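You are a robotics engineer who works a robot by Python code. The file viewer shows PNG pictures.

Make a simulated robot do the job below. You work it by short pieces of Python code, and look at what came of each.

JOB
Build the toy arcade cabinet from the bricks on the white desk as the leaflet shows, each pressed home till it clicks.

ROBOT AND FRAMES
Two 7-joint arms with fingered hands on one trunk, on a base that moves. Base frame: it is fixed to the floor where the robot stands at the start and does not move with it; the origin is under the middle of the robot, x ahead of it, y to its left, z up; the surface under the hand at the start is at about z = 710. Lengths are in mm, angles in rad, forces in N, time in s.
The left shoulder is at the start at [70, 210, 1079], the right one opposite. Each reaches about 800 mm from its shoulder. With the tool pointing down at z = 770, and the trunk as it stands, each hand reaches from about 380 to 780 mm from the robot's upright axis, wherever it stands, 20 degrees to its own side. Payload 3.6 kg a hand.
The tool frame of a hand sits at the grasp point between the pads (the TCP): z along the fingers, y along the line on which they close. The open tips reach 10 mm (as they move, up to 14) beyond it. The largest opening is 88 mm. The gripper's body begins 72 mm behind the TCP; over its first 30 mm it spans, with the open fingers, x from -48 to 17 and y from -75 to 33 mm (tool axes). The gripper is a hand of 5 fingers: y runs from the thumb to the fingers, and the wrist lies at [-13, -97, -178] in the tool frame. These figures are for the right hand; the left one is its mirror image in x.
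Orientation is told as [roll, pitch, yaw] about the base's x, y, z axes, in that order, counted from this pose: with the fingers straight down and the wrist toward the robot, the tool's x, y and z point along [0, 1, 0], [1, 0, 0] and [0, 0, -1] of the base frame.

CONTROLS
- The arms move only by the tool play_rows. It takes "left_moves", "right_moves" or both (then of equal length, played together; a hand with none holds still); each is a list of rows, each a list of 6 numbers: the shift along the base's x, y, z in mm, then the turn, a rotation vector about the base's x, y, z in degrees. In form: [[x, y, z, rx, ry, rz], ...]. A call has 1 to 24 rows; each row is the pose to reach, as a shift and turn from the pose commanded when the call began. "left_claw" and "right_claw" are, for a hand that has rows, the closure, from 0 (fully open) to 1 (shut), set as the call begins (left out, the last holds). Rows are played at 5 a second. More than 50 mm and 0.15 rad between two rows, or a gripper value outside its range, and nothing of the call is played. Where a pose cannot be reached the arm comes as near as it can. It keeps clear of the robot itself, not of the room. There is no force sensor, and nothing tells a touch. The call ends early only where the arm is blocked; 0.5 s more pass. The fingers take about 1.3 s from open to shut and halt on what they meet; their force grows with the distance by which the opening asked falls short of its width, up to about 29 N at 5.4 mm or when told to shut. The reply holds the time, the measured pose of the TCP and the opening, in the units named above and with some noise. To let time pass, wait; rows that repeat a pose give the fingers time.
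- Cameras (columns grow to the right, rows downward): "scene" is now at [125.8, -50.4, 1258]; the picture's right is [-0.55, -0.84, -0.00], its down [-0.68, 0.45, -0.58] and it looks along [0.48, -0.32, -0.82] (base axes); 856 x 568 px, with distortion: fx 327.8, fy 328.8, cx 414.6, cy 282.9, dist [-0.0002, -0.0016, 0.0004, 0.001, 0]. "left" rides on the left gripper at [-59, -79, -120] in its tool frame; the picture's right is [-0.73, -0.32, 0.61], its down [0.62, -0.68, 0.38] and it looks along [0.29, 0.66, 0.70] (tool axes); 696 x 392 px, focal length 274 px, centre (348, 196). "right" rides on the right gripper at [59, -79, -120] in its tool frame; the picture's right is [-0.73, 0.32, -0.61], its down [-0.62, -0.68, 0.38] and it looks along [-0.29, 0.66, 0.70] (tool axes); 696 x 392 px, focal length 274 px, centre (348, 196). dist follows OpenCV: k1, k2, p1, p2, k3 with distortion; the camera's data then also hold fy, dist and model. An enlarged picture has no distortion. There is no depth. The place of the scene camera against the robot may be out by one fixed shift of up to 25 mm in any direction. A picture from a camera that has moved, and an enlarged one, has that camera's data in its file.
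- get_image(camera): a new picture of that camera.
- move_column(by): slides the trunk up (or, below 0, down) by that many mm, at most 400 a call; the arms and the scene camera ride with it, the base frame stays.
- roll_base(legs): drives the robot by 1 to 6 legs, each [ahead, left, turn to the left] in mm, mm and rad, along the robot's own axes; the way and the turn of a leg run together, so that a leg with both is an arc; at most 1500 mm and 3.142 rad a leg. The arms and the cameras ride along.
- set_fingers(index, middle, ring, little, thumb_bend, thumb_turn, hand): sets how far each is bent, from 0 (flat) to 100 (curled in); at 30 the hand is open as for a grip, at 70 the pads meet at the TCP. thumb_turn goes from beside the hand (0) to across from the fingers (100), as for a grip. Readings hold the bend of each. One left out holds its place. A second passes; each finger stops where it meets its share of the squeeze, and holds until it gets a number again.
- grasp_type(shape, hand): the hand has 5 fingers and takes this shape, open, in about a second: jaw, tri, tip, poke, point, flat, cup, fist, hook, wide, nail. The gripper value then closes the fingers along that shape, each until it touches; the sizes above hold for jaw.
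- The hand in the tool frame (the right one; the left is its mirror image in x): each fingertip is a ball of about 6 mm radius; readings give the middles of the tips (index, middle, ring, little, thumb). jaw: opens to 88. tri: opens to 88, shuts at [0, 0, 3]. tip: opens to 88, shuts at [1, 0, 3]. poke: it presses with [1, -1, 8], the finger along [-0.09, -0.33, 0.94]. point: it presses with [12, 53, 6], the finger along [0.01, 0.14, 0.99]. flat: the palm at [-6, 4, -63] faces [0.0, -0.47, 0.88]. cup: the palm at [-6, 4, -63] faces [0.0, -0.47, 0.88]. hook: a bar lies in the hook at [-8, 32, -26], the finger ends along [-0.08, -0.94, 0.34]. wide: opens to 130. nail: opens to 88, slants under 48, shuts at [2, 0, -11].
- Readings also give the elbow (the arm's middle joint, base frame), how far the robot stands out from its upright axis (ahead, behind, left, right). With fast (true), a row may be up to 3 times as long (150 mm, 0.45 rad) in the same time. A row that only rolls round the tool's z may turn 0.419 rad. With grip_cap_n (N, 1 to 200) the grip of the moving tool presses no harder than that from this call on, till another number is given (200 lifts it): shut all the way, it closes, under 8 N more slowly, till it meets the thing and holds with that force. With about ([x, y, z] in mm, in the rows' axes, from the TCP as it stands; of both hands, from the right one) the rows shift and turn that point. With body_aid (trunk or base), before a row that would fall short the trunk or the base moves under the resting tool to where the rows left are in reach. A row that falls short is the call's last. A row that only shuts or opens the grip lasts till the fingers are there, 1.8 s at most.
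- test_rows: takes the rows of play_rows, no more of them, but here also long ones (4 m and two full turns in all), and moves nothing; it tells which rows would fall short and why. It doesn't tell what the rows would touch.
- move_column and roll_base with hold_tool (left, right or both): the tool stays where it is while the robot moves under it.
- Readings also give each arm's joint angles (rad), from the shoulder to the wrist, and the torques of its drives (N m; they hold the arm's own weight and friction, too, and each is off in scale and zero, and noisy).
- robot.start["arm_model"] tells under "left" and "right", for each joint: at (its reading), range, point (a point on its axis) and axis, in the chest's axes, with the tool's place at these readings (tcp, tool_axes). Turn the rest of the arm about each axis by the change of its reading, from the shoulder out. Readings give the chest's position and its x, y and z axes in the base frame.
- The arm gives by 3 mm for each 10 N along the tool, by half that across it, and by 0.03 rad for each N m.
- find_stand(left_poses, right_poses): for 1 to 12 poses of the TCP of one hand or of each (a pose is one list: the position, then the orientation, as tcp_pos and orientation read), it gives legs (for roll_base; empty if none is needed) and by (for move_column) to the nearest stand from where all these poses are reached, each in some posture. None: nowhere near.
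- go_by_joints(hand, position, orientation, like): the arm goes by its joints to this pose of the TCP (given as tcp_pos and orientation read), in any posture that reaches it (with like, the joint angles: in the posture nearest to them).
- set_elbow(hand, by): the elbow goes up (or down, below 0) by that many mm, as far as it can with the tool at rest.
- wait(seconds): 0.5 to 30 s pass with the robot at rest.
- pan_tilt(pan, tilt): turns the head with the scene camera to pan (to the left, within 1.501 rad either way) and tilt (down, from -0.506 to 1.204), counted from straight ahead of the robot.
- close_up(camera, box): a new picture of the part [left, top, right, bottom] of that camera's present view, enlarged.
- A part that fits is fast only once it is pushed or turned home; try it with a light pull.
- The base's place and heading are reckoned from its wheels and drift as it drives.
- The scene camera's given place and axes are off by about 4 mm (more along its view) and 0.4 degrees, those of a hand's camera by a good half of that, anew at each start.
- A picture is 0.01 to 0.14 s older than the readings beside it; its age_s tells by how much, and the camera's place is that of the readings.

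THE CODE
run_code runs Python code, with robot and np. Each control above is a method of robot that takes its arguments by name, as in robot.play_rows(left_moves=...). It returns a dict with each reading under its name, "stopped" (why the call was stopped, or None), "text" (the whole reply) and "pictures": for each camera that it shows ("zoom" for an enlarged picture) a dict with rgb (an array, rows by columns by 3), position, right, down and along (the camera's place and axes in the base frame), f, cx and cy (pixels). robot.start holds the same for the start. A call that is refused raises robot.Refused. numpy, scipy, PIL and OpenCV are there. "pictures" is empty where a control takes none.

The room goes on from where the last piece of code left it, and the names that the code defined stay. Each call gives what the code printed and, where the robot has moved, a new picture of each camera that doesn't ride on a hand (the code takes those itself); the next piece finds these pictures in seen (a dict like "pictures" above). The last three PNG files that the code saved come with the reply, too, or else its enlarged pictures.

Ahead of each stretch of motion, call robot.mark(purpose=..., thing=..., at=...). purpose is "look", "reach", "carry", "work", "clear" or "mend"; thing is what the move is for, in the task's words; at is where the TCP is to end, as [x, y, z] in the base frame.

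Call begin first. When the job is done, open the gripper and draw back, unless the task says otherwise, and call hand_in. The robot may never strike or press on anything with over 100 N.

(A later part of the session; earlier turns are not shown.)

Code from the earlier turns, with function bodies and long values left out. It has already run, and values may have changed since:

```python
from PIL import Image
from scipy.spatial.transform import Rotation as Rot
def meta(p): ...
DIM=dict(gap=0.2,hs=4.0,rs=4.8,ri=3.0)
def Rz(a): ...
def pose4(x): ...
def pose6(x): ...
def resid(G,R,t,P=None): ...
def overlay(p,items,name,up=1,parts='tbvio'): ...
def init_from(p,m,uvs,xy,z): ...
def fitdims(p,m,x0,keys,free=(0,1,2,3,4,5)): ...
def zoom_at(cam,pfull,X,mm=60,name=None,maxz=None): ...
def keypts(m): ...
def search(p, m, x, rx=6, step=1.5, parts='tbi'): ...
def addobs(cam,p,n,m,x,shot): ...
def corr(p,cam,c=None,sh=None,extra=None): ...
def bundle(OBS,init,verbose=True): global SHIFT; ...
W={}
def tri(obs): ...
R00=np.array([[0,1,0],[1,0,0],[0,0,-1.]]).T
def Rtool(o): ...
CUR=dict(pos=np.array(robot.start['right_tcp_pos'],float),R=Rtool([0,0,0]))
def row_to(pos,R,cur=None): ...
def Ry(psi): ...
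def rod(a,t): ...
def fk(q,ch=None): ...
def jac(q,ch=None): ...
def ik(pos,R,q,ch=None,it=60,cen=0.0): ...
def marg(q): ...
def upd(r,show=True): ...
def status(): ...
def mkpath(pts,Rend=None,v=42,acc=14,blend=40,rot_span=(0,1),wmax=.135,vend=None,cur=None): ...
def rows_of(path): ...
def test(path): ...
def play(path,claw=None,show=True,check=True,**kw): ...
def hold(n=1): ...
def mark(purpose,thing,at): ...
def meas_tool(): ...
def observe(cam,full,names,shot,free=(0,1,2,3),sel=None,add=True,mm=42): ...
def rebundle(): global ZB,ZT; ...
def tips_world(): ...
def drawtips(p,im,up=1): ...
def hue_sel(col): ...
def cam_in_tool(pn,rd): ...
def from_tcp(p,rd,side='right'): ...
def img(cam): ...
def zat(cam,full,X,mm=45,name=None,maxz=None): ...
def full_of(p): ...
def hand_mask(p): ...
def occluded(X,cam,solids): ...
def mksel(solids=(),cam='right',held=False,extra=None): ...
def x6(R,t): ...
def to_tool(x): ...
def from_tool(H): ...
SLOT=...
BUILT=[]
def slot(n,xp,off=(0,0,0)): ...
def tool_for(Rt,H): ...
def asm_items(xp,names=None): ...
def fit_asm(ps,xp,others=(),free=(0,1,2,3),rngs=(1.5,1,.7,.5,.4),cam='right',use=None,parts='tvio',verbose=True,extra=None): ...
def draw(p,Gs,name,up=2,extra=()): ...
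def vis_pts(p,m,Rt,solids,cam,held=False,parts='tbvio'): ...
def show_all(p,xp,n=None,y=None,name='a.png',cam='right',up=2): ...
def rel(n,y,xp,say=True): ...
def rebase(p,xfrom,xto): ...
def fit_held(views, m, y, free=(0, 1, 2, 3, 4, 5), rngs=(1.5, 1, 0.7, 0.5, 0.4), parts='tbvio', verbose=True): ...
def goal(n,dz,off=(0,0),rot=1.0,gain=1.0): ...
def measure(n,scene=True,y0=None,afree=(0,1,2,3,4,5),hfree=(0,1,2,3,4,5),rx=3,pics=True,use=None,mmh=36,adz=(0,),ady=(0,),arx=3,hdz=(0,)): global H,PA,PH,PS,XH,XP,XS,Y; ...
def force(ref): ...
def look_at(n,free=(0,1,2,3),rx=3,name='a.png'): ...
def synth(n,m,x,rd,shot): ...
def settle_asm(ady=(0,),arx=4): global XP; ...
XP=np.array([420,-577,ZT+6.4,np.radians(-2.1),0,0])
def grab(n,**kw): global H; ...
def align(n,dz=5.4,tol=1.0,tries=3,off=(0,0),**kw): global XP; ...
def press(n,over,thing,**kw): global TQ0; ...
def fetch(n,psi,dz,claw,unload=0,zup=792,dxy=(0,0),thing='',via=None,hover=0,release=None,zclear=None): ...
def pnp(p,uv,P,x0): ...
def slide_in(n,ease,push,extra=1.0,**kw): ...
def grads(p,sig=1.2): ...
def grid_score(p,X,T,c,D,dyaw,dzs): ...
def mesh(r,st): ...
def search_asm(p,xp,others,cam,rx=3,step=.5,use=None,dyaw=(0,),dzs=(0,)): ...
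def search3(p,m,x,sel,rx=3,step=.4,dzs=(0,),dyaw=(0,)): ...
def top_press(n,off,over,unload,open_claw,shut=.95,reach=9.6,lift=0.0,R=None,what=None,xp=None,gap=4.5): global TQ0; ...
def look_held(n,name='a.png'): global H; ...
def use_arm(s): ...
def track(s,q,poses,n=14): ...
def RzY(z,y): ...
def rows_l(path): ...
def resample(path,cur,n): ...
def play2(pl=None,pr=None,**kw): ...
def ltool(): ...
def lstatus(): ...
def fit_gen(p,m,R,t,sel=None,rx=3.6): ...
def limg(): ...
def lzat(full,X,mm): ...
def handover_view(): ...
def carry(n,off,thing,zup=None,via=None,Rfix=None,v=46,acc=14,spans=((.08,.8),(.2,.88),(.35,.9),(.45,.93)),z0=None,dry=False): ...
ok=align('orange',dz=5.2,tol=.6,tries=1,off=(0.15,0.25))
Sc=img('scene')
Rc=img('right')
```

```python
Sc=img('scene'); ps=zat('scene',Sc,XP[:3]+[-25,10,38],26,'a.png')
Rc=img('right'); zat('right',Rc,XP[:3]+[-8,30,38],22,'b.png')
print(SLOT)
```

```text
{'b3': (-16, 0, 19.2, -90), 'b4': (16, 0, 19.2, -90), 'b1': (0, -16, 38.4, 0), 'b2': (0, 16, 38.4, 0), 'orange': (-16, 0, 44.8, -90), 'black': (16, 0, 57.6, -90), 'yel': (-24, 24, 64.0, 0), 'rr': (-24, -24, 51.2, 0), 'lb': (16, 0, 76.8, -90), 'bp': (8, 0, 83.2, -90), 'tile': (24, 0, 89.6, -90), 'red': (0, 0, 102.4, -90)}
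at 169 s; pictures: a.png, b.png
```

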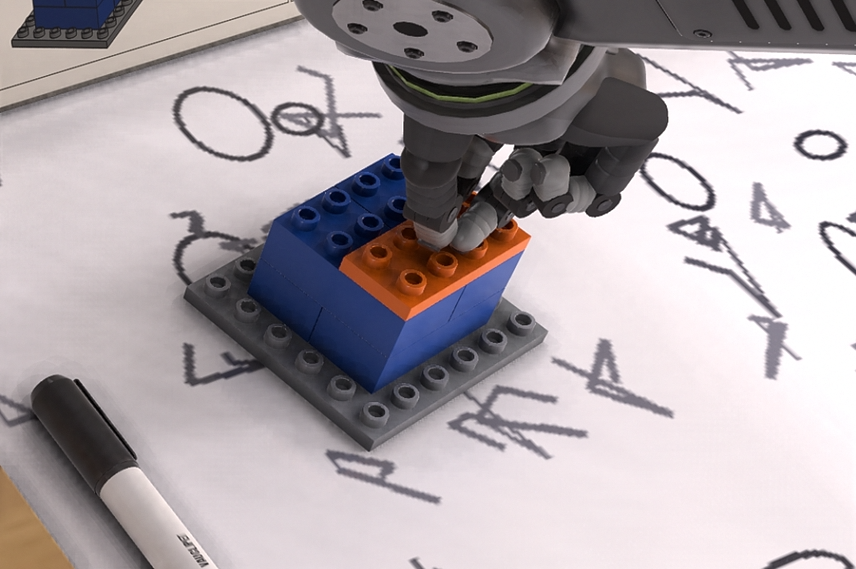

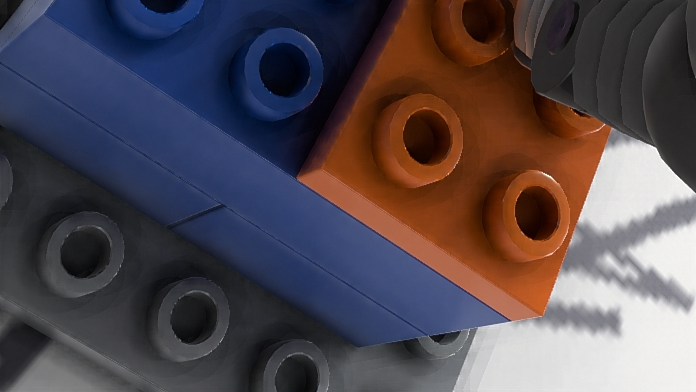

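```python
BUILT.append('orange')
def fetch(n,psi,dz,claw,unload=0,zup=792,dxy=(0,0),thing='',via=None,hover=0,zclear=None,spans=((.1,.85),(.07,.7),(.05,.55),(.2,.9)),dry=False,v=46,**kw):
    x=W[n][1]; R=Ry(psi); g=np.array([x[0],x[1],x[2]+dz])+R@np.array([dxy[0],dxy[1],0])
    pre=[(CUR['pos']+[0,0,s*(unload+5)],CUR['R']) for s in (.3,.65,1)] if unload>0 else []
    c={'pos':pre[-1][0],'R':CUR['R']} if pre else CUR
    z0=zclear or max(zup,c['pos'][2]+15)
    for sp in spans:
        path=mkpath([[c['pos'][0],c['pos'][1],z0]]+(via or [])+[[g[0],g[1],zup],g+[0,0,hover]],R,rot_span=sp,vend=7,v=v,blend=30,cur=c)
        t=robot.test_rows(right_moves=rows_of((pre+path)[:24]))['text']; print(sp,len(path),t[:160])
        if 'every row' in t:
            if dry: return pre+path
            if pre: mark('clear','the cabinet',pre[-1][0]); play(pre,show=False)
            mark('reach',thing,g); play(path,claw=claw,**kw); return g
    raise RuntimeError('no way')
g=fetch('black',0.5,-5,.07,unload=13,zup=785,zclear=792,thing='black 2x4 brick',grip_cap_n=200)
y=look_at('black')
ps=settle_asm(ady=(-1,0,1))
```

```text
(0.1, 0.85) 18 every row is in reach
right fingertips at the last pose, as now bent (base frame): [[537.0, -248.0, 729.0], [538.0, -261.0, 730.0], [527.0, -275.0, 777.0], [526
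t 174.8 stop None | tcp [ 533.2 -254.7  730.9] err [ 0.47 -0.66 -0.46] rot err deg [0.06 0.   0.02] | w 79.6 chest z 1086.0
   q [1.513, 0.972, -2.082, 1.838, 0.614, -0.771, 1.401] tq [11.15, 0.52, 5.17, 0.98, -0.31, 0.09, -0.03] 
   tips [[7.7, 47.2, 3.0], [-6.7, 46.6, 2.8], [-20.8, -6.1, -46.3], [-30.1, -7.0, -51.8], [0.5, -47.4, 1.9]] bend [33.0, 32.0, 95.0, 96.0, 34.0, 98.0]
held [ 531.65 -254.72  736.75] [0.42 0.   0.  ] [(203, 0.22, 0.95)]
in tool [ 0.   -1.55 -5.85] rot [-0.   -0.06  0.09] vs map [-1.08 -0.67  0.39]
asm [ 420.75 -578.77  715.43] yaw [-0.96  0.    0.  ] n 836 med 0.42 in 0.86
asm shift [ 2.4 -0.4] -1.99
at 175 s; pictures: scene, a.png
```

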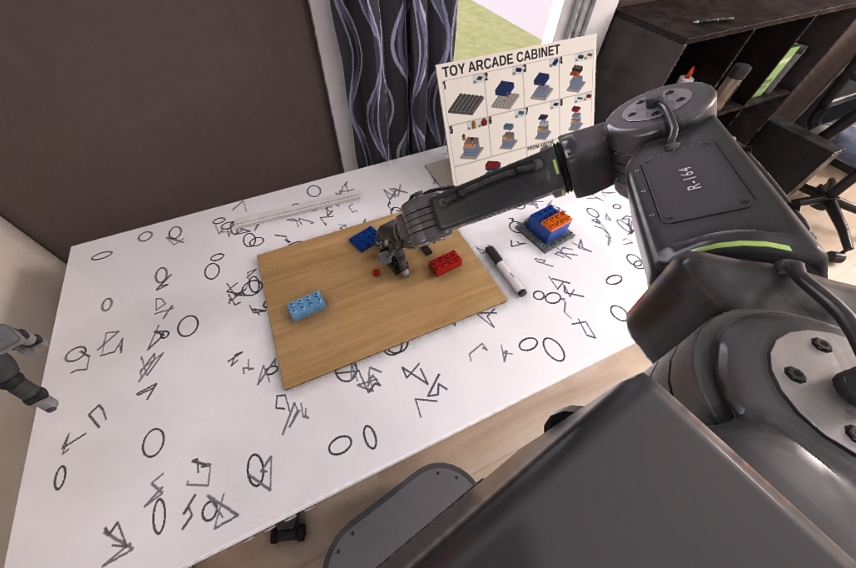

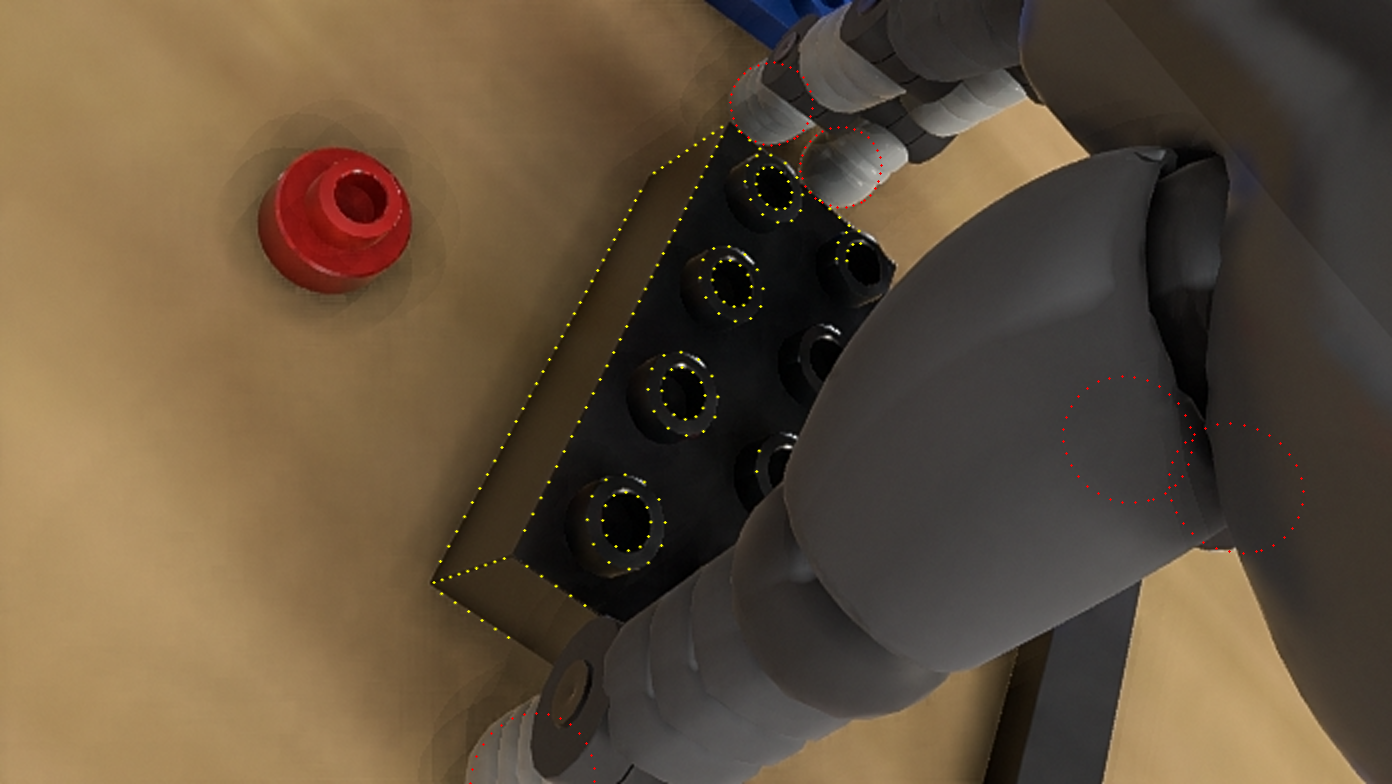

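```python
W['black'][1]=y.copy()
yr=look_at('rr',free=(0,1),name='b.png'); print(yr)
y=grab('black')
carry('black',(3,0,9),'black 2x4 brick',zup=794,spans=((.25,.88),(.35,.9),(.45,.93)))
measure('black')
```

```text
held [ 526.94 -207.97  722.89] [0. 0. 0.] [(101, 0.59, 0.8)]
in tool [46.78 -5.84  8.06] rot  vs map [-0.42 -0.97  0.  ]
[ 526.94 -207.97  722.89    0.      0.      0.  ]
t 176.9 stop None | tcp [ 531.8 -254.5  732. ] err [-0.93 -0.46  0.64] rot err deg [0.06 0.   0.07] | w 60.0 chest z 1086.0
   q [1.513, 0.974, -2.082, 1.84, 0.616, -0.773, 1.401] tq [10.57, 0.11, 5.09, 0.76, -0.28, 0.22, 0.03] 
   tips [[7.2, 34.8, 4.5], [-7.5, 34.4, 3.3], [-20.1, -6.2, -51.4], [-30.3, -6.9, -57.5], [0.7, -34.8, 2.5]] bend [44.0, 44.0, 99.0, 100.0, 46.0, 99.0]
held [ 531.77 -254.55  737.33] [-0.3  -0.48 -0.8 ] [(198, 0.14, 0.96)]
in tool [-0.05 -0.03 -5.33] rot [-0.8  -0.54  0.88] vs map [0.11 0.16 0.58]
[ 439.84 -579.05  776.7 ] [  0.54   0.8  -90.08]
(0.25, 0.88) 19 every row is in reach
right fingertips at the last pose, as now bent (base frame): [[447.0, -614.0, 772.0], [432.0, -613.0, 773.0], [419.0, -574.0, 82
t 181.3 stop None | tcp [ 439.1 -579.1  775.4] err [-0.74 -0.05 -1.3 ] rot err deg [ 0.12 -0.14  0.23] | w 50.1 chest z 1084.4
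   q [1.618, 1.375, -2.042, 1.569, 0.939, -1.326, 1.979] tq [7.49, -0.1, 5.05, 0.25, -0.44, -0.08, 0.01] 
   tips [[6.8, 34.6, 4.9], [-7.5, 34.4, 3.3], [-20.9, -4.3, -54.7], [-31.1, -5.1, -59.1], [-0.8, -34.9, 2.4]] bend [44.0, 44.0, 100.0, 100.0, 49.0, 100.0]
held [ 438.4  -579.33  780.69] [-89.81   0.32  -0.04] [(199, 0.23, 0.87)]
asm [ 421.2  -578.11  715.73] yaw [-1.11  0.07 -0.12] n 514 med 0.41 in 0.82
hand only: REL black top [ 1.35 -0.81  7.33] bottom [ 1.32 -0.72  7.33] rot [0.25 0.08 1.29]
asm [ 420.45 -578.15  716.07] yaw [-0.89  0.07 -0.12] n 659 med 0.47 in 0.83
held [ 438.79 -578.54  781.76] [-89.85   0.75   0.14] [(195, 0.25, 0.88), (299, 0.44, 0.9)]
both:      REL black top [ 1.72 -0.01  8.4 ] bottom [1.63 0.22 8.4 ] rot [0.69 0.26 1.25]
in hand [-0.24 -0.66 -6.36] asm moved [0.45 0.65 0.3 ] -0.15
at 181 s; pictures: scene, c.png, b.png, a.png
```

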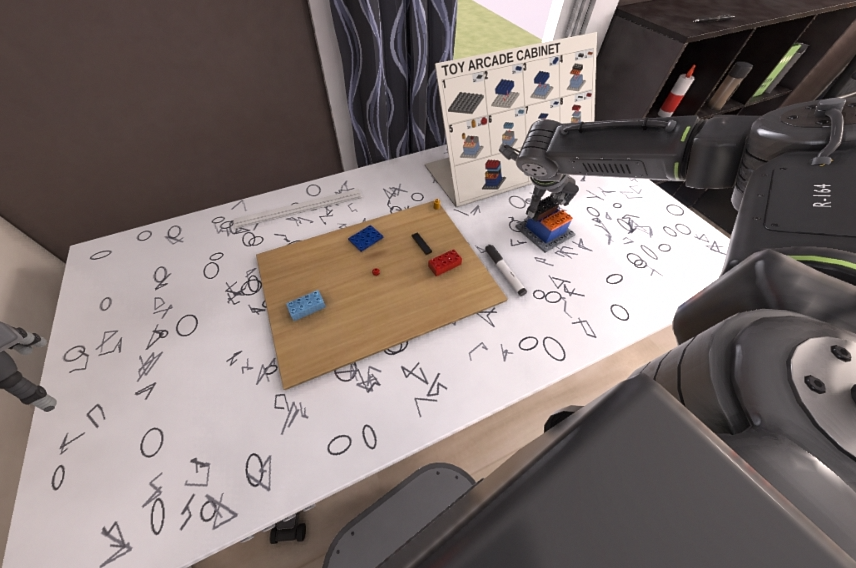

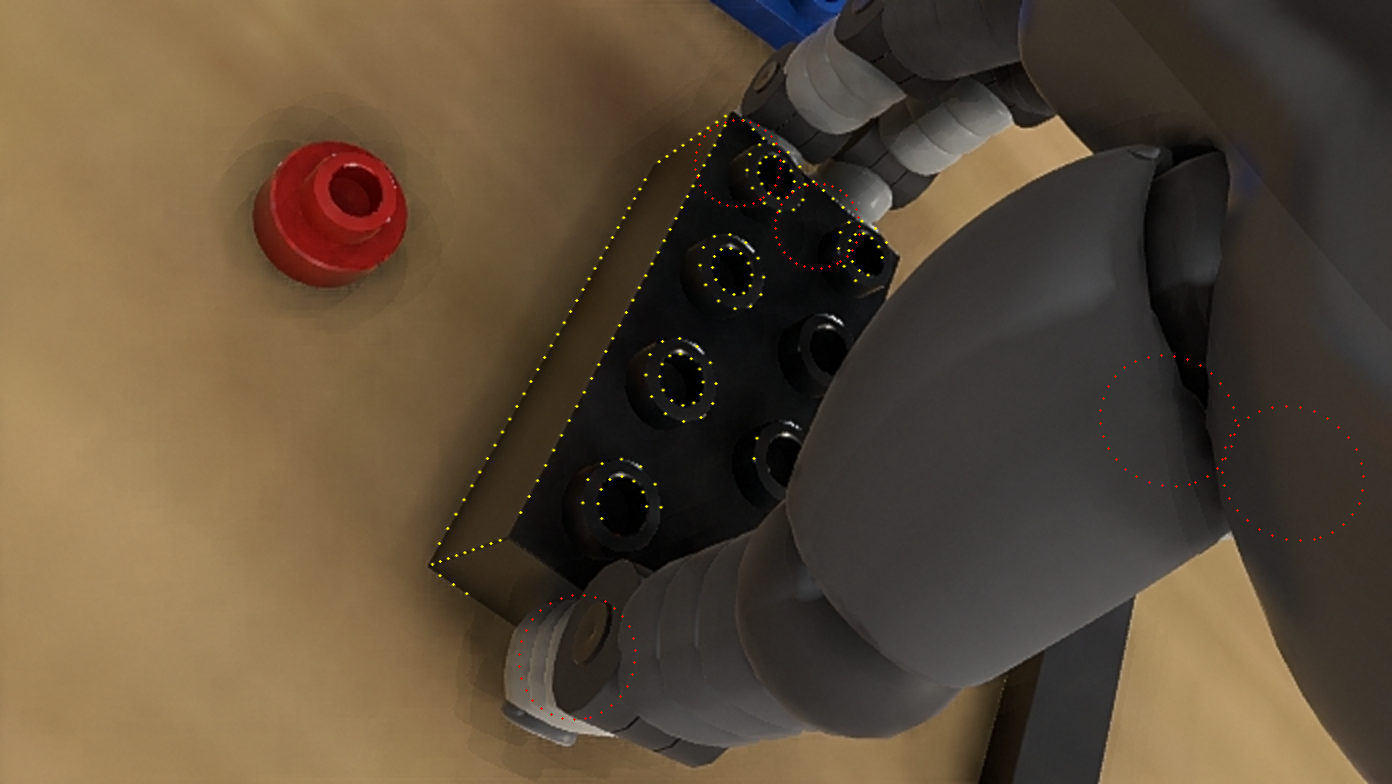

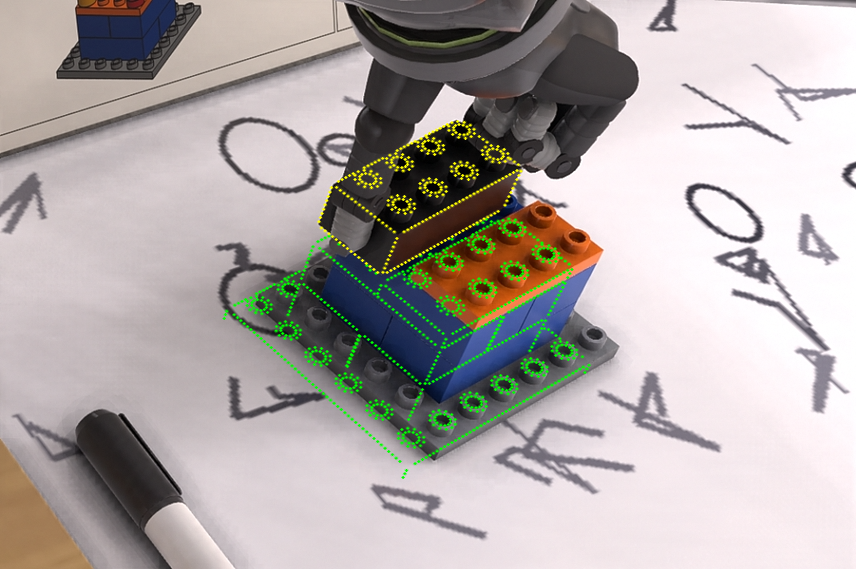

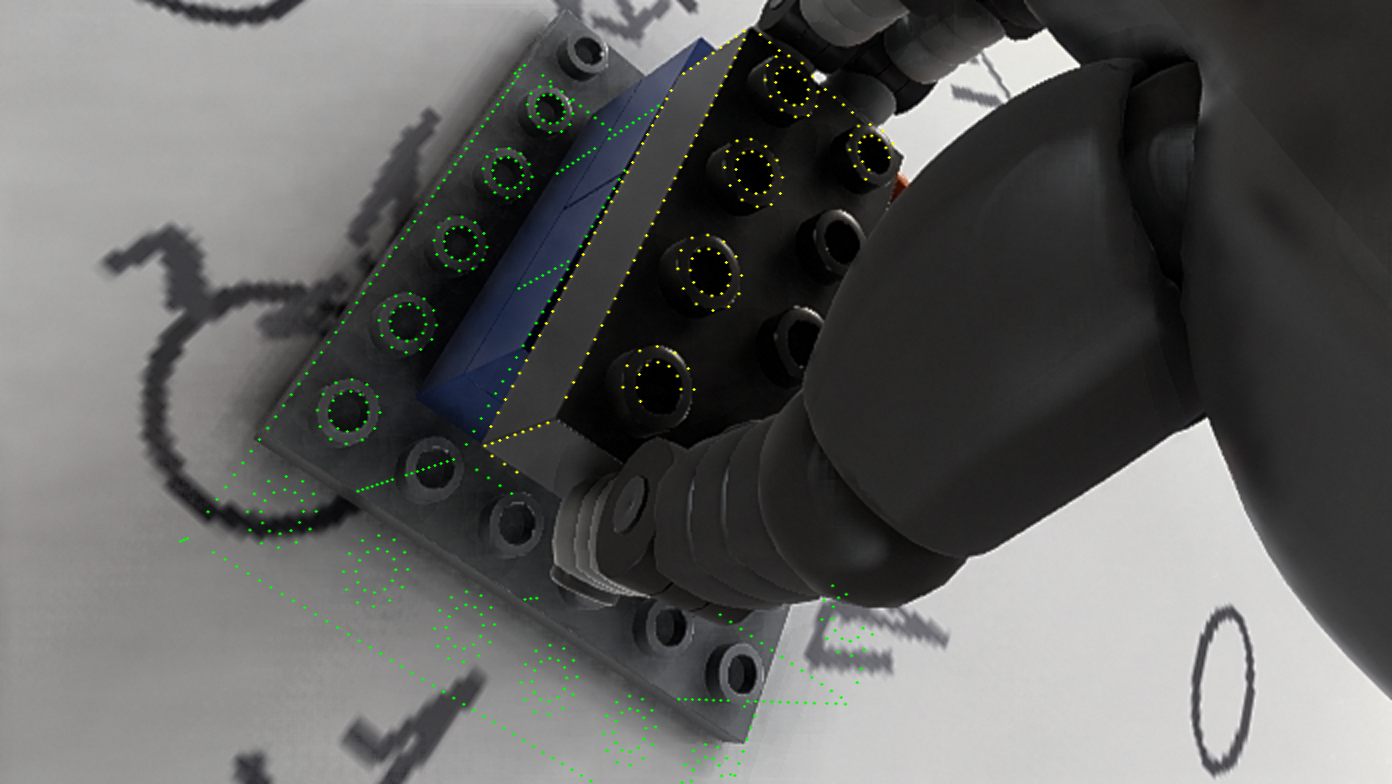

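```python
XP[1]-=16
measure('black')
```

```text
held [ 438.54 -579.06  781.1 ] [-89.9    0.54   0.02] [(197, 0.27, 0.93)]
asm [ 420.8  -594.33  715.31] yaw [-1.12 -0.04 -0.12] n 669 med 0.31 in 0.92
hand only: REL black top [ 1.58 15.58  8.16] bottom [ 1.53 15.77  8.16] rot [0.58 0.14 1.22]
asm [ 420.17 -594.21  716.03] yaw [-0.79 -0.04 -0.12] n 868 med 0.43 in 0.89
held [ 438.69 -578.71  781.49] [-89.93   0.73   0.12] [(194, 0.28, 0.91), (301, 0.49, 0.86)]
both:      REL black top [ 1.72 15.93  8.55] bottom [ 1.63 16.18  8.55] rot [0.77 0.25 1.19]
in hand [-0.34 -0.49 -6.09] asm moved [ 0.05  0.44 -0.12] -0.17
at 181 s; pictures: b.png, a.png
```

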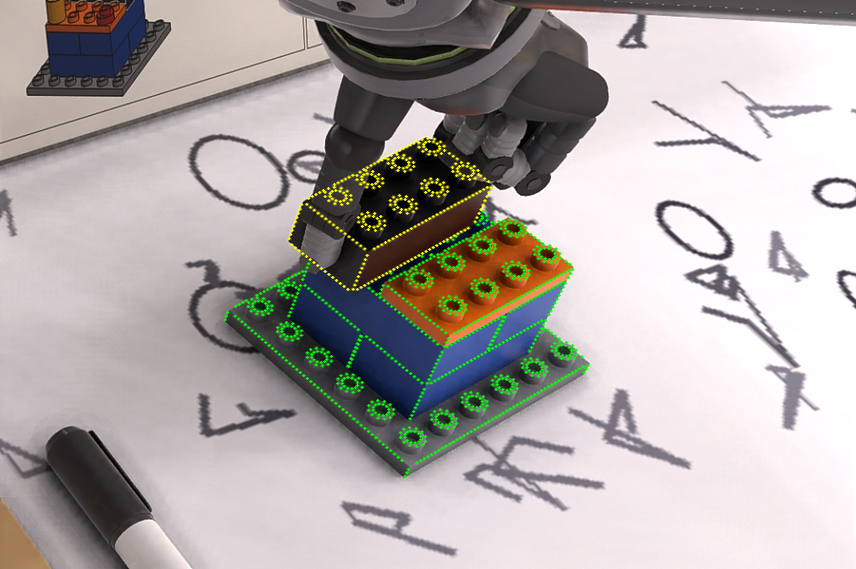

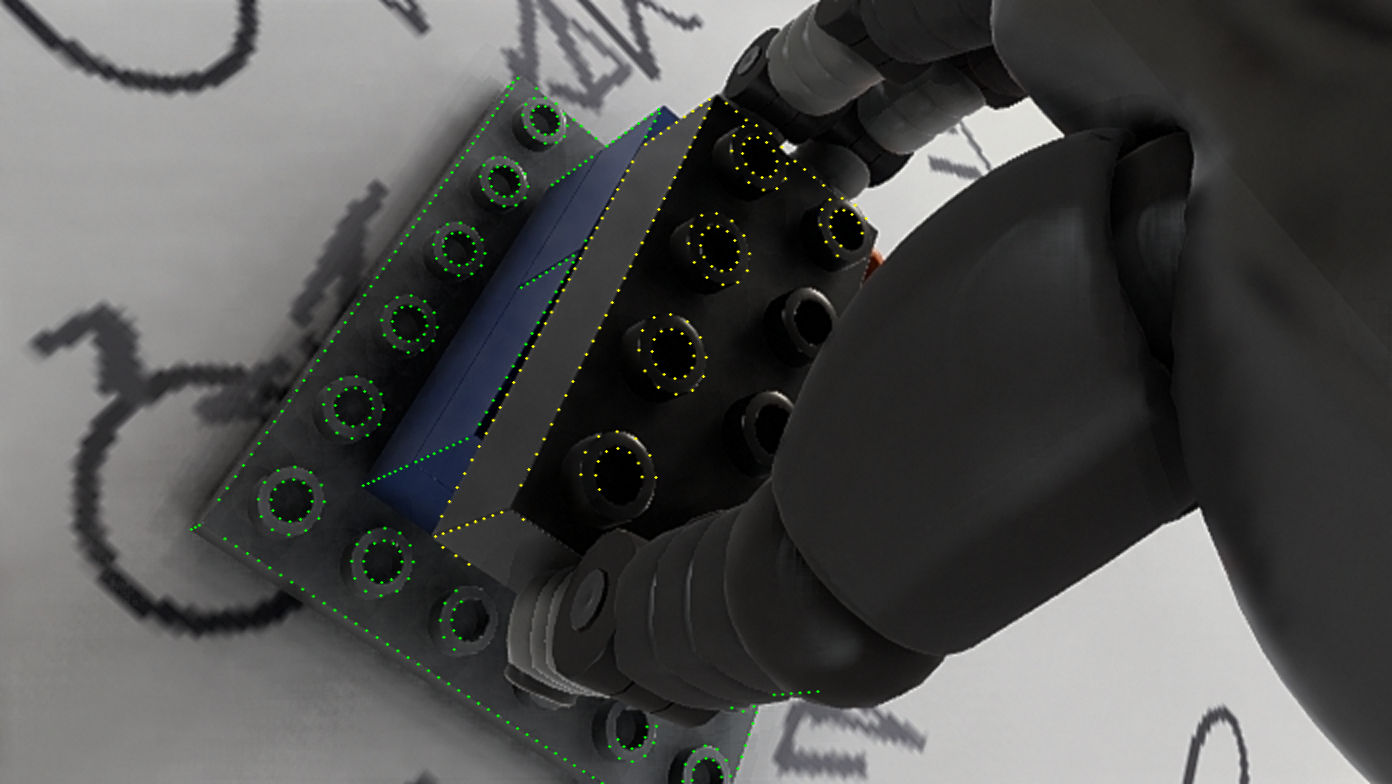

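```python
mark('carry','black 2x4 brick',goal('black',0)[0])
ok=align('black',dz=5.8,tol=.6,tries=1,off=(1.5,0)); print(ok)
```

```text
move [ -0.51 -16.01  -2.73]
held [ 439.86 -596.44  779.99] [-91.28  -0.03  -0.36] [(197, 0.33, 0.92)]
asm [ 422.04 -595.41  716.04] yaw [-1.04  0.08 -0.19] n 682 med 0.33 in 0.91
hand only: REL black top [ 2.05 -0.61  6.29] bottom [ 2.1  -0.65  6.29] rot [-0.11 -0.16 -0.24]
asm [ 420.57 -594.54  715.64] yaw [-0.73  0.08 -0.19] n 884 med 0.48 in 0.9
held [ 440.02 -596.16  780.37] [-91.37   0.15  -0.31] [(198, 0.35, 0.9), (294, 0.45, 0.88)]
both:      REL black top [ 2.21 -0.33  6.67] bottom [ 2.25 -0.31  6.67] rot [ 0.07 -0.11 -0.33]
in hand [-0.3  -0.46 -6.07] asm moved [ 1.24 -1.08  0.62] 0.08
False
at 182 s; pictures: scene, a.png
```

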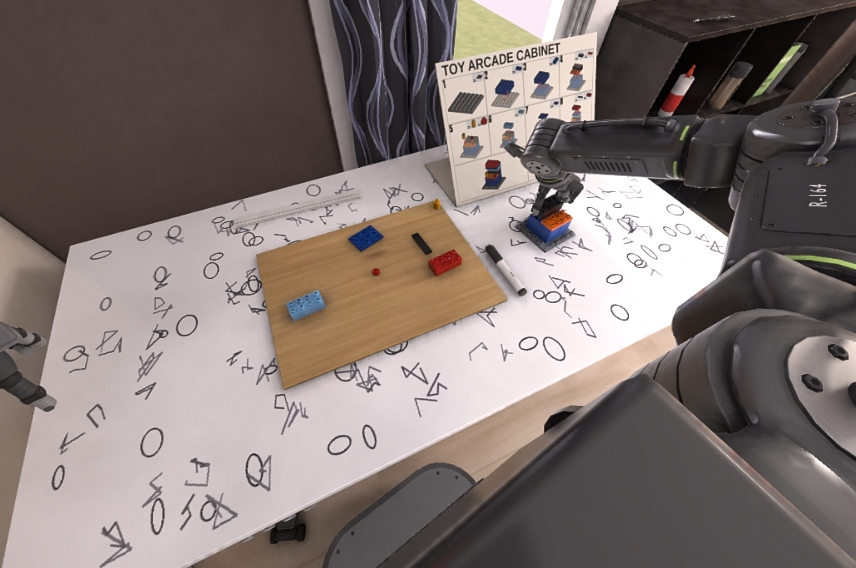

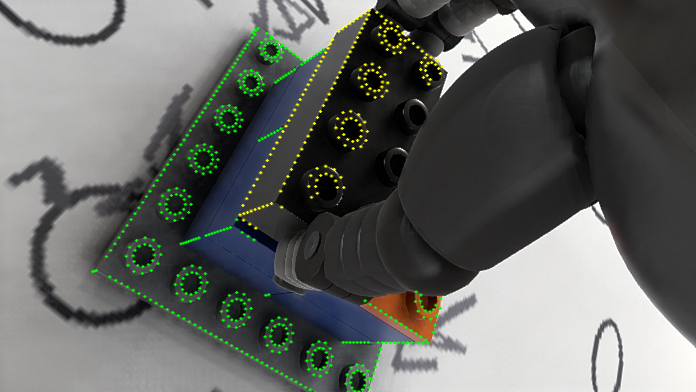

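```python
pos,R=goal('black',5.3,(-.1,0.1),rot=0); dd=pos-CUR['pos']; print(dd)
play([(CUR['pos']+dd*[.3,.5,1],R),(pos,R)],show=False)
measure('black',pics=False)
```

```text
[-2.33  0.45 -1.38]
held [ 435.53 -594.34  777.62] [-91.29  -0.02  -0.18] [(198, 0.21, 0.92)]
asm [ 419.61 -594.25  714.85] yaw [-1.01  0.12 -0.22] n 740 med 0.31 in 0.9
hand only: REL black top [0.17 0.32 5.1 ] bottom [0.15 0.28 5.1 ] rot [-0.14  0.05 -0.28]
asm [ 420.36 -594.13  716.06] yaw [-0.67  0.12 -0.22] n 875 med 0.47 in 0.86
held [ 435.66 -594.13  777.91] [-91.35   0.09  -0.1 ] [(197, 0.23, 0.93), (295, 0.38, 0.83)]
both:      REL black top [0.29 0.54 5.39] bottom [0.25 0.54 5.39] rot [-0.03  0.12 -0.34]
in hand [-0.37 -0.4  -6.02] asm moved [-1.19  0.08 -0.57] 0.11
at 183 s; pictures: scene, a.png
```

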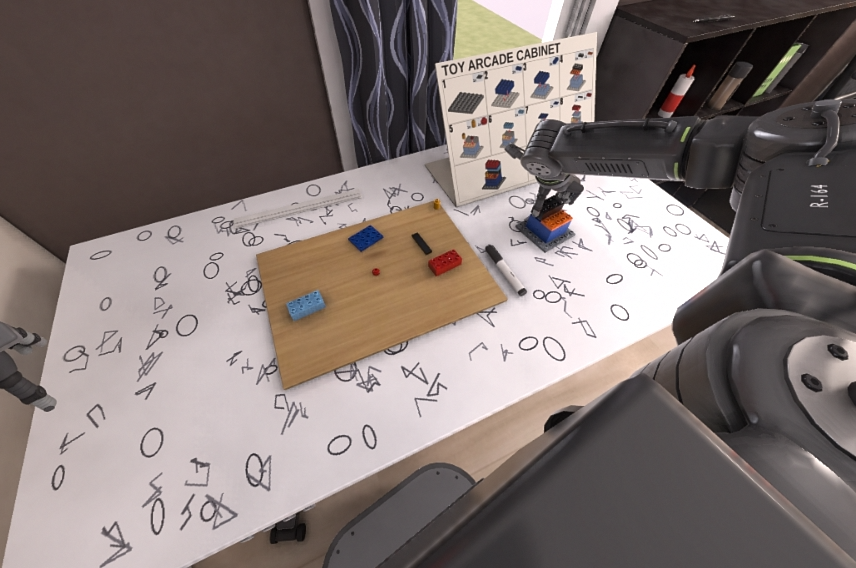

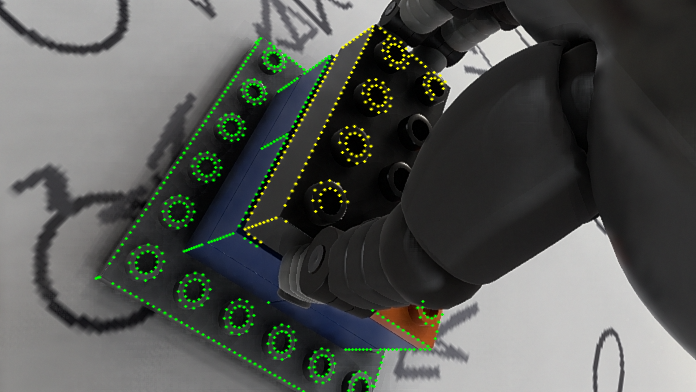

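```python
press('black',2.5,'the black brick')
```

```text
[-0.23 -0.51 -7.9 ]
t 184.6 stop None | tcp [ 436.1 -595.2  768.7] err [-0.67 -0.08  4.01] rot err deg [ 0.02 -0.13 -0.12] | w 50.2 chest z 1084.4
   q [1.655, 1.36, -2.119, 1.508, 0.951, -1.279, 1.988] tq [4.28, -1.4, 1.96, 1.02, 0.71, 0.61, -0.06] 
   tips [[6.8, 34.6, 4.9], [-7.5, 34.4, 3.3], [-20.9, -4.3, -54.7], [-31.1, -5.1, -59.1], [-0.2, -35.1, 3.3]] bend [44.0, 44.0, 100.0, 100.0, 49.0, 99.0]
F [  2.05   0.51 -11.19]
held [ 435.91 -595.2   775.22] [-91.52  -0.24   0.17] [(197, 0.21, 0.92)]
asm [ 420.09 -594.38  714.77] yaw [-1.51  0.05 -0.13] n 730 med 0.3 in 0.9
hand only: REL black top [-0.04 -0.34  2.82] bottom [-0.14 -0.44  2.82] rot [-0.3   0.29 -0.01]
asm [ 420.24 -594.81  715.6 ] yaw [-1.1   0.05 -0.13] n 875 med 0.46 in 0.89
held [ 436.05 -594.95  775.58] [-91.6   -0.01   0.26] [(195, 0.23, 0.93), (274, 0.4, 0.85)]
both:      REL black top [ 0.1  -0.09  3.18] bottom [-0.03 -0.12  3.18] rot [-0.07  0.38 -0.09]
in hand [ 0.06 -0.25 -6.88] asm moved [-0.7  -0.05 -0.65] -0.39
at 185 s; pictures: scene, b.png, a.png
```

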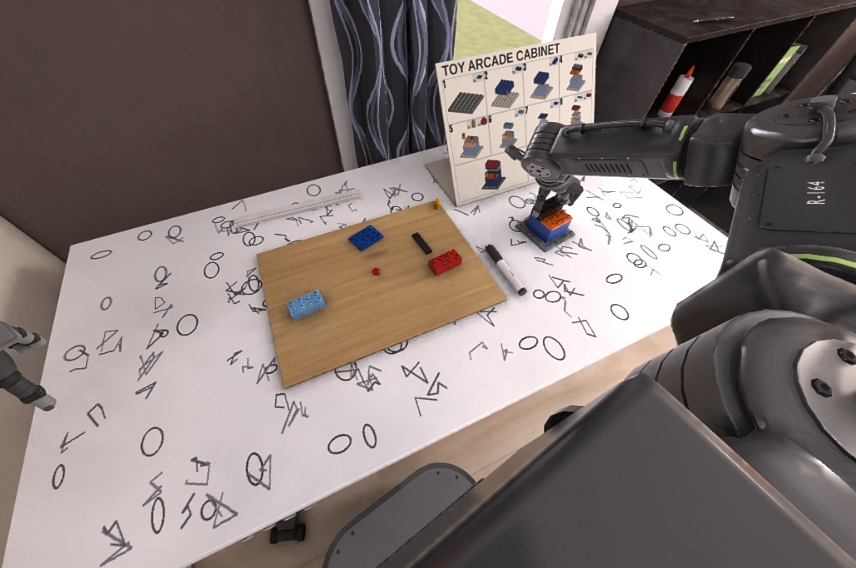

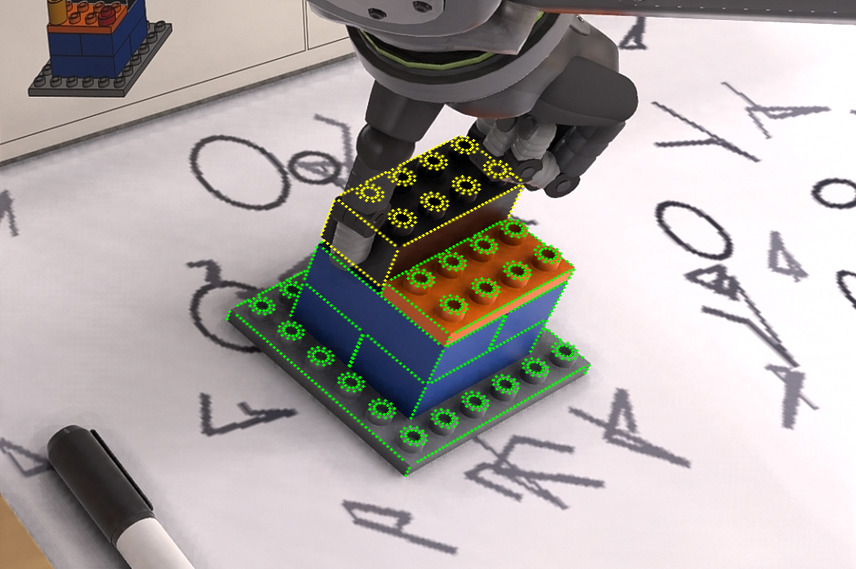

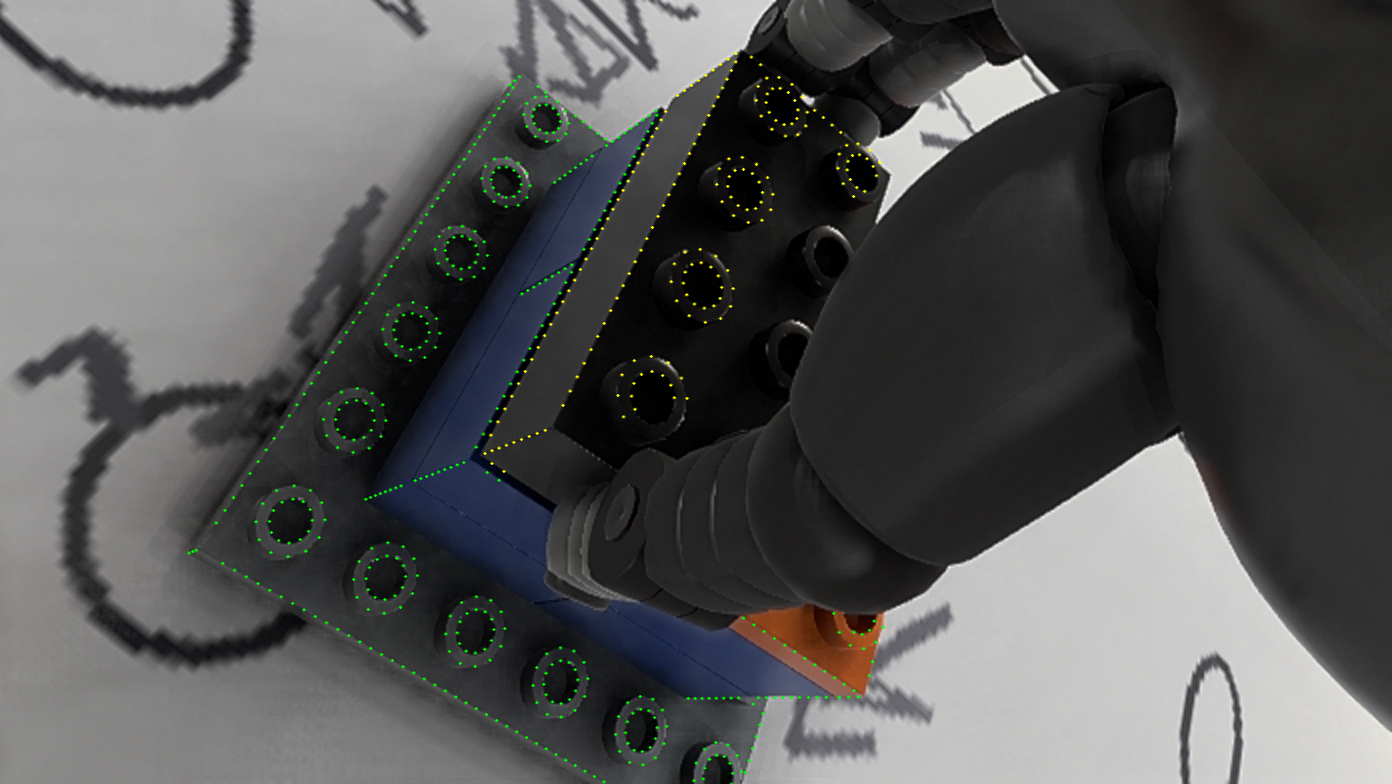

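```python
XP[:2]=XH[:2]; XP[3]=XH[3]
top_press('black',(0,0),18,3.8,.14,lift=3.2,what='press the black brick home',R=Ry(-88),gap=5.5)
Sc=img('scene'); ps=zat('scene',Sc,XP[:3]+[0,0,40],45,'a.png')
Rc=img('right'); zat('right',Rc,XP[:3]+[20,10,40],32,'b.png')
```

```text
t 189.9 stop None | tcp [ 436.2 -594.7  787.5] err [ 0.11  0.1  15.32] rot err deg [-0.56 -0.53 -0.23] | w 4.9 chest z 1085.1
   q [1.663, 1.389, -2.075, 1.538, 0.927, -1.302, 1.915] tq [-4.73, -0.7, -4.04, 3.28, 2.96, 1.04, -0.33] 
   tips [[7.4, 8.0, 3.4], [-7.3, 7.1, 2.6], [-21.4, -6.0, -46.4], [-30.3, -5.6, -53.1], [0.1, -8.6, 1.3]] bend [69.0, 69.0, 95.0, 96.0, 68.0, 100.0]
F [  0.98   1.9  -34.36]
at 190 s; pictures: scene, a.png, b.png
```

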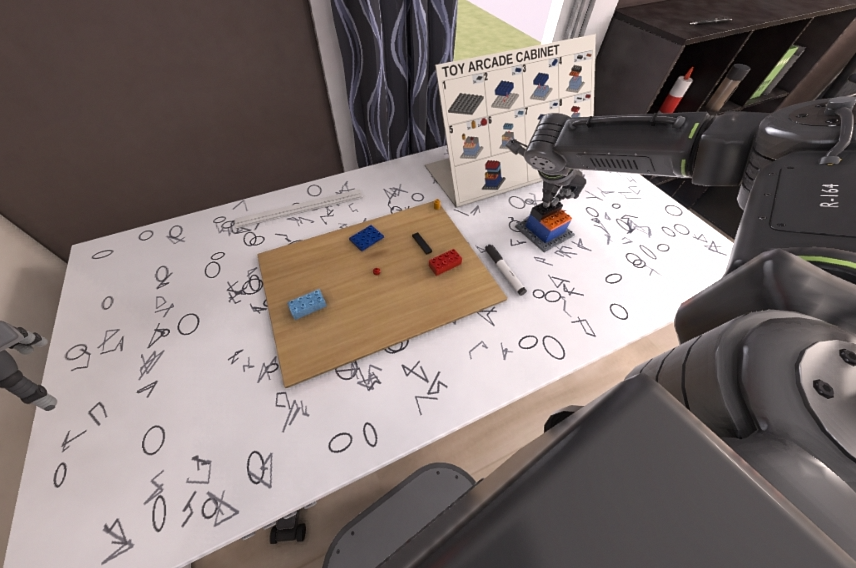

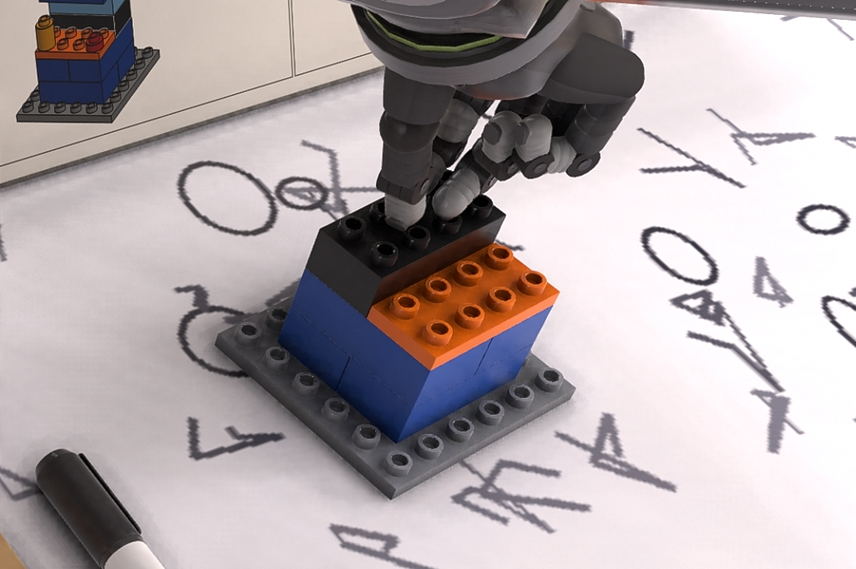

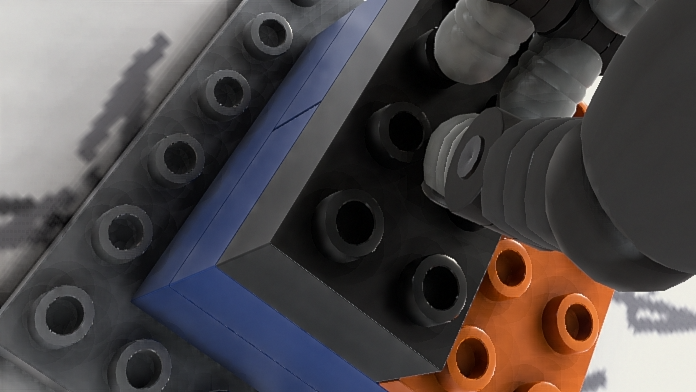

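```python
BUILT.append('black')
print(W['yel'],W['rr'],DIM)
Sc=img('scene'); ps=zat('scene',Sc,[612,-450,735],60)
E=np.array([[602,-480,708],[742,-501,975.]]); pts=np.array([E[0]+(E[1]-E[0])*s for s in np.linspace(0,.6,40)])
im=draw(ps,[((255,0,0),pts),((0,255,0),vis_pts(ps,W['yel'][0],pose6(W['yel'][1]),(),'scene',False))],None,1); Image.fromarray(im).save('a.png')
path=fetch('yel',-65,-2,.64,unload=21,zup=795,zclear=803,hover=24,thing='yellow round brick',dry=True,spans=((0,.5),(0,.3)))
for p,R in path: print(p.round(0),np.degrees(Rot.from_matrix(R@R00.T).as_euler('xyz'))[2].round(0))
```

```text
[{'nx': 1, 'ny': 1, 'h': 19.2, 'studs': True, 'rnd': True}, array([ 619.24, -429.02,  735.69,    0.  ,    0.  ,    0.  ])] [{'nx': 1, 'ny': 1, 'h': 6.4, 'studs': True, 'rnd': True}, array([ 527.36, -207.  ,  722.89,    0.  ,    0.  ,    0.  ])] {'gap': 0.22, 'hs': 4.35, 'rs': 4.63, 'ri': 2.87}
(0, 0.5) 11 every row is in reach
right fingertips at the last pose, as now bent (base frame): [[629.0, -433.0, 755.0], [616.0, -438.0, 755.0], [598.0, -432.0, 804.0], [589
[ 436. -595.  780.] -88.0
[ 436. -595.  789.] -88.0
[ 436. -595.  798.] -88.0
[ 441. -590.  802.] -87.0
[ 458. -575.  802.] -84.0
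[ 483. -552.  801.] -77.0
[ 511. -527.  800.] -70.0
[ 544. -498.  798.] -65.0
[ 572. -472.  797.] -65.0
[ 595. -451.  796.] -65.0
[ 612. -435.  790.] -65.0
[ 619. -429.  775.] -65.0
[ 619. -429.  763.] -65.0
[ 619. -429.  758.] -65.0
at 190 s; pictures: scene, a.png
```

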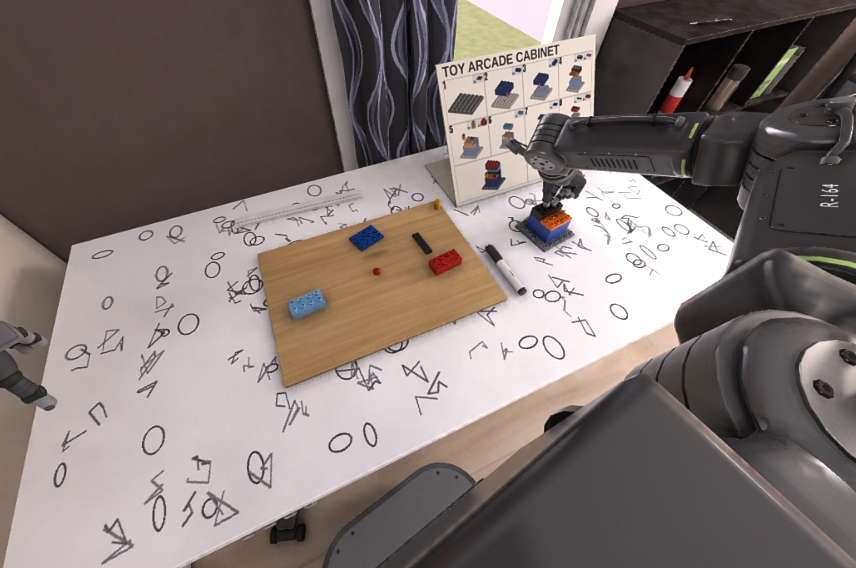

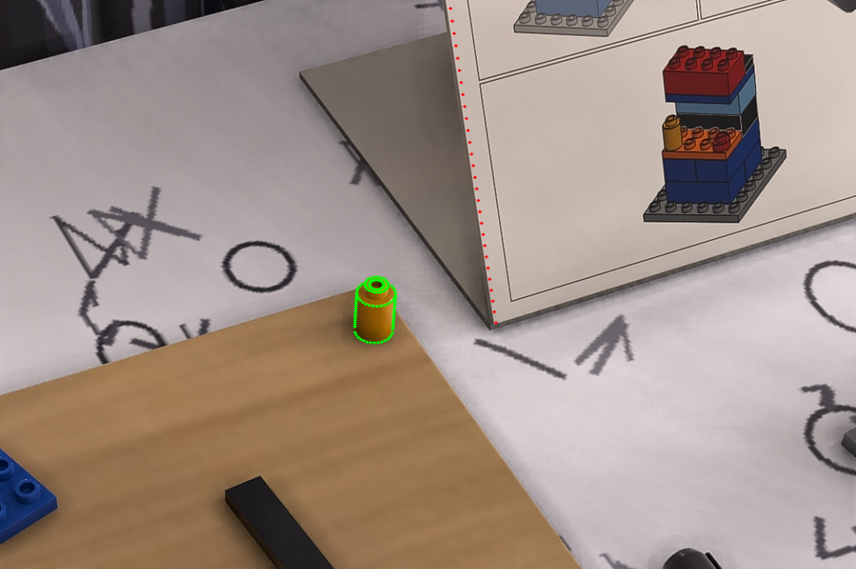

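```python
g=fetch('yel',-65,-2,.64,unload=21,zup=795,zclear=803,hover=24,thing='yellow round brick',spans=((0,.5),))
y=look_at('yel',free=(0,1))
Rc=img('right'); im=draw(Rc,[((255,0,0),pts)],None,2); Image.fromarray(drawtips(Rc,im,2)).save('b.png')
ps=settle_asm(ady=(-1,0,1)); 
```

```text
(0, 0.5) 11 every row is in reach
right fingertips at the last pose, as now bent (base frame): [[629.0, -433.0, 755.0], [616.0, -438.0, 755.0], [598.0, -432.0, 804.0], [589
t 193.7 stop None | tcp [ 617.7 -428.8  757. ] err [-1.54  0.22 -0.69] rot err deg [ 0.1  -0.08  0.14] | w 29.5 chest z 1084.3
   q [1.538, 0.778, -2.047, 1.157, 1.045, -1.145, 1.794] tq [12.92, -0.17, 4.2, -0.44, -0.44, 0.05, 0.09] 
   tips [[7.1, 21.7, 4.0], [-6.4, 22.0, 4.1], [-21.4, -6.0, -46.4], [-30.3, -5.6, -53.1], [0.6, -22.3, 3.0]] bend [55.0, 55.0, 95.0, 96.0, 56.0, 100.0]
held [ 617.06 -428.78  735.69] [0. 0. 0.] [(64, 0.76, 0.67)]
in tool [-0.61 -0.27 21.31] rot  vs map [-2.18  0.24  0.  ]
asm [ 420.54 -594.9   715.43] yaw [-1.3  0.   0. ] n 1169 med 0.41 in 0.9
asm shift [ 0.45 -0.51] 0.21
at 194 s; pictures: scene, a.png, b.png
```

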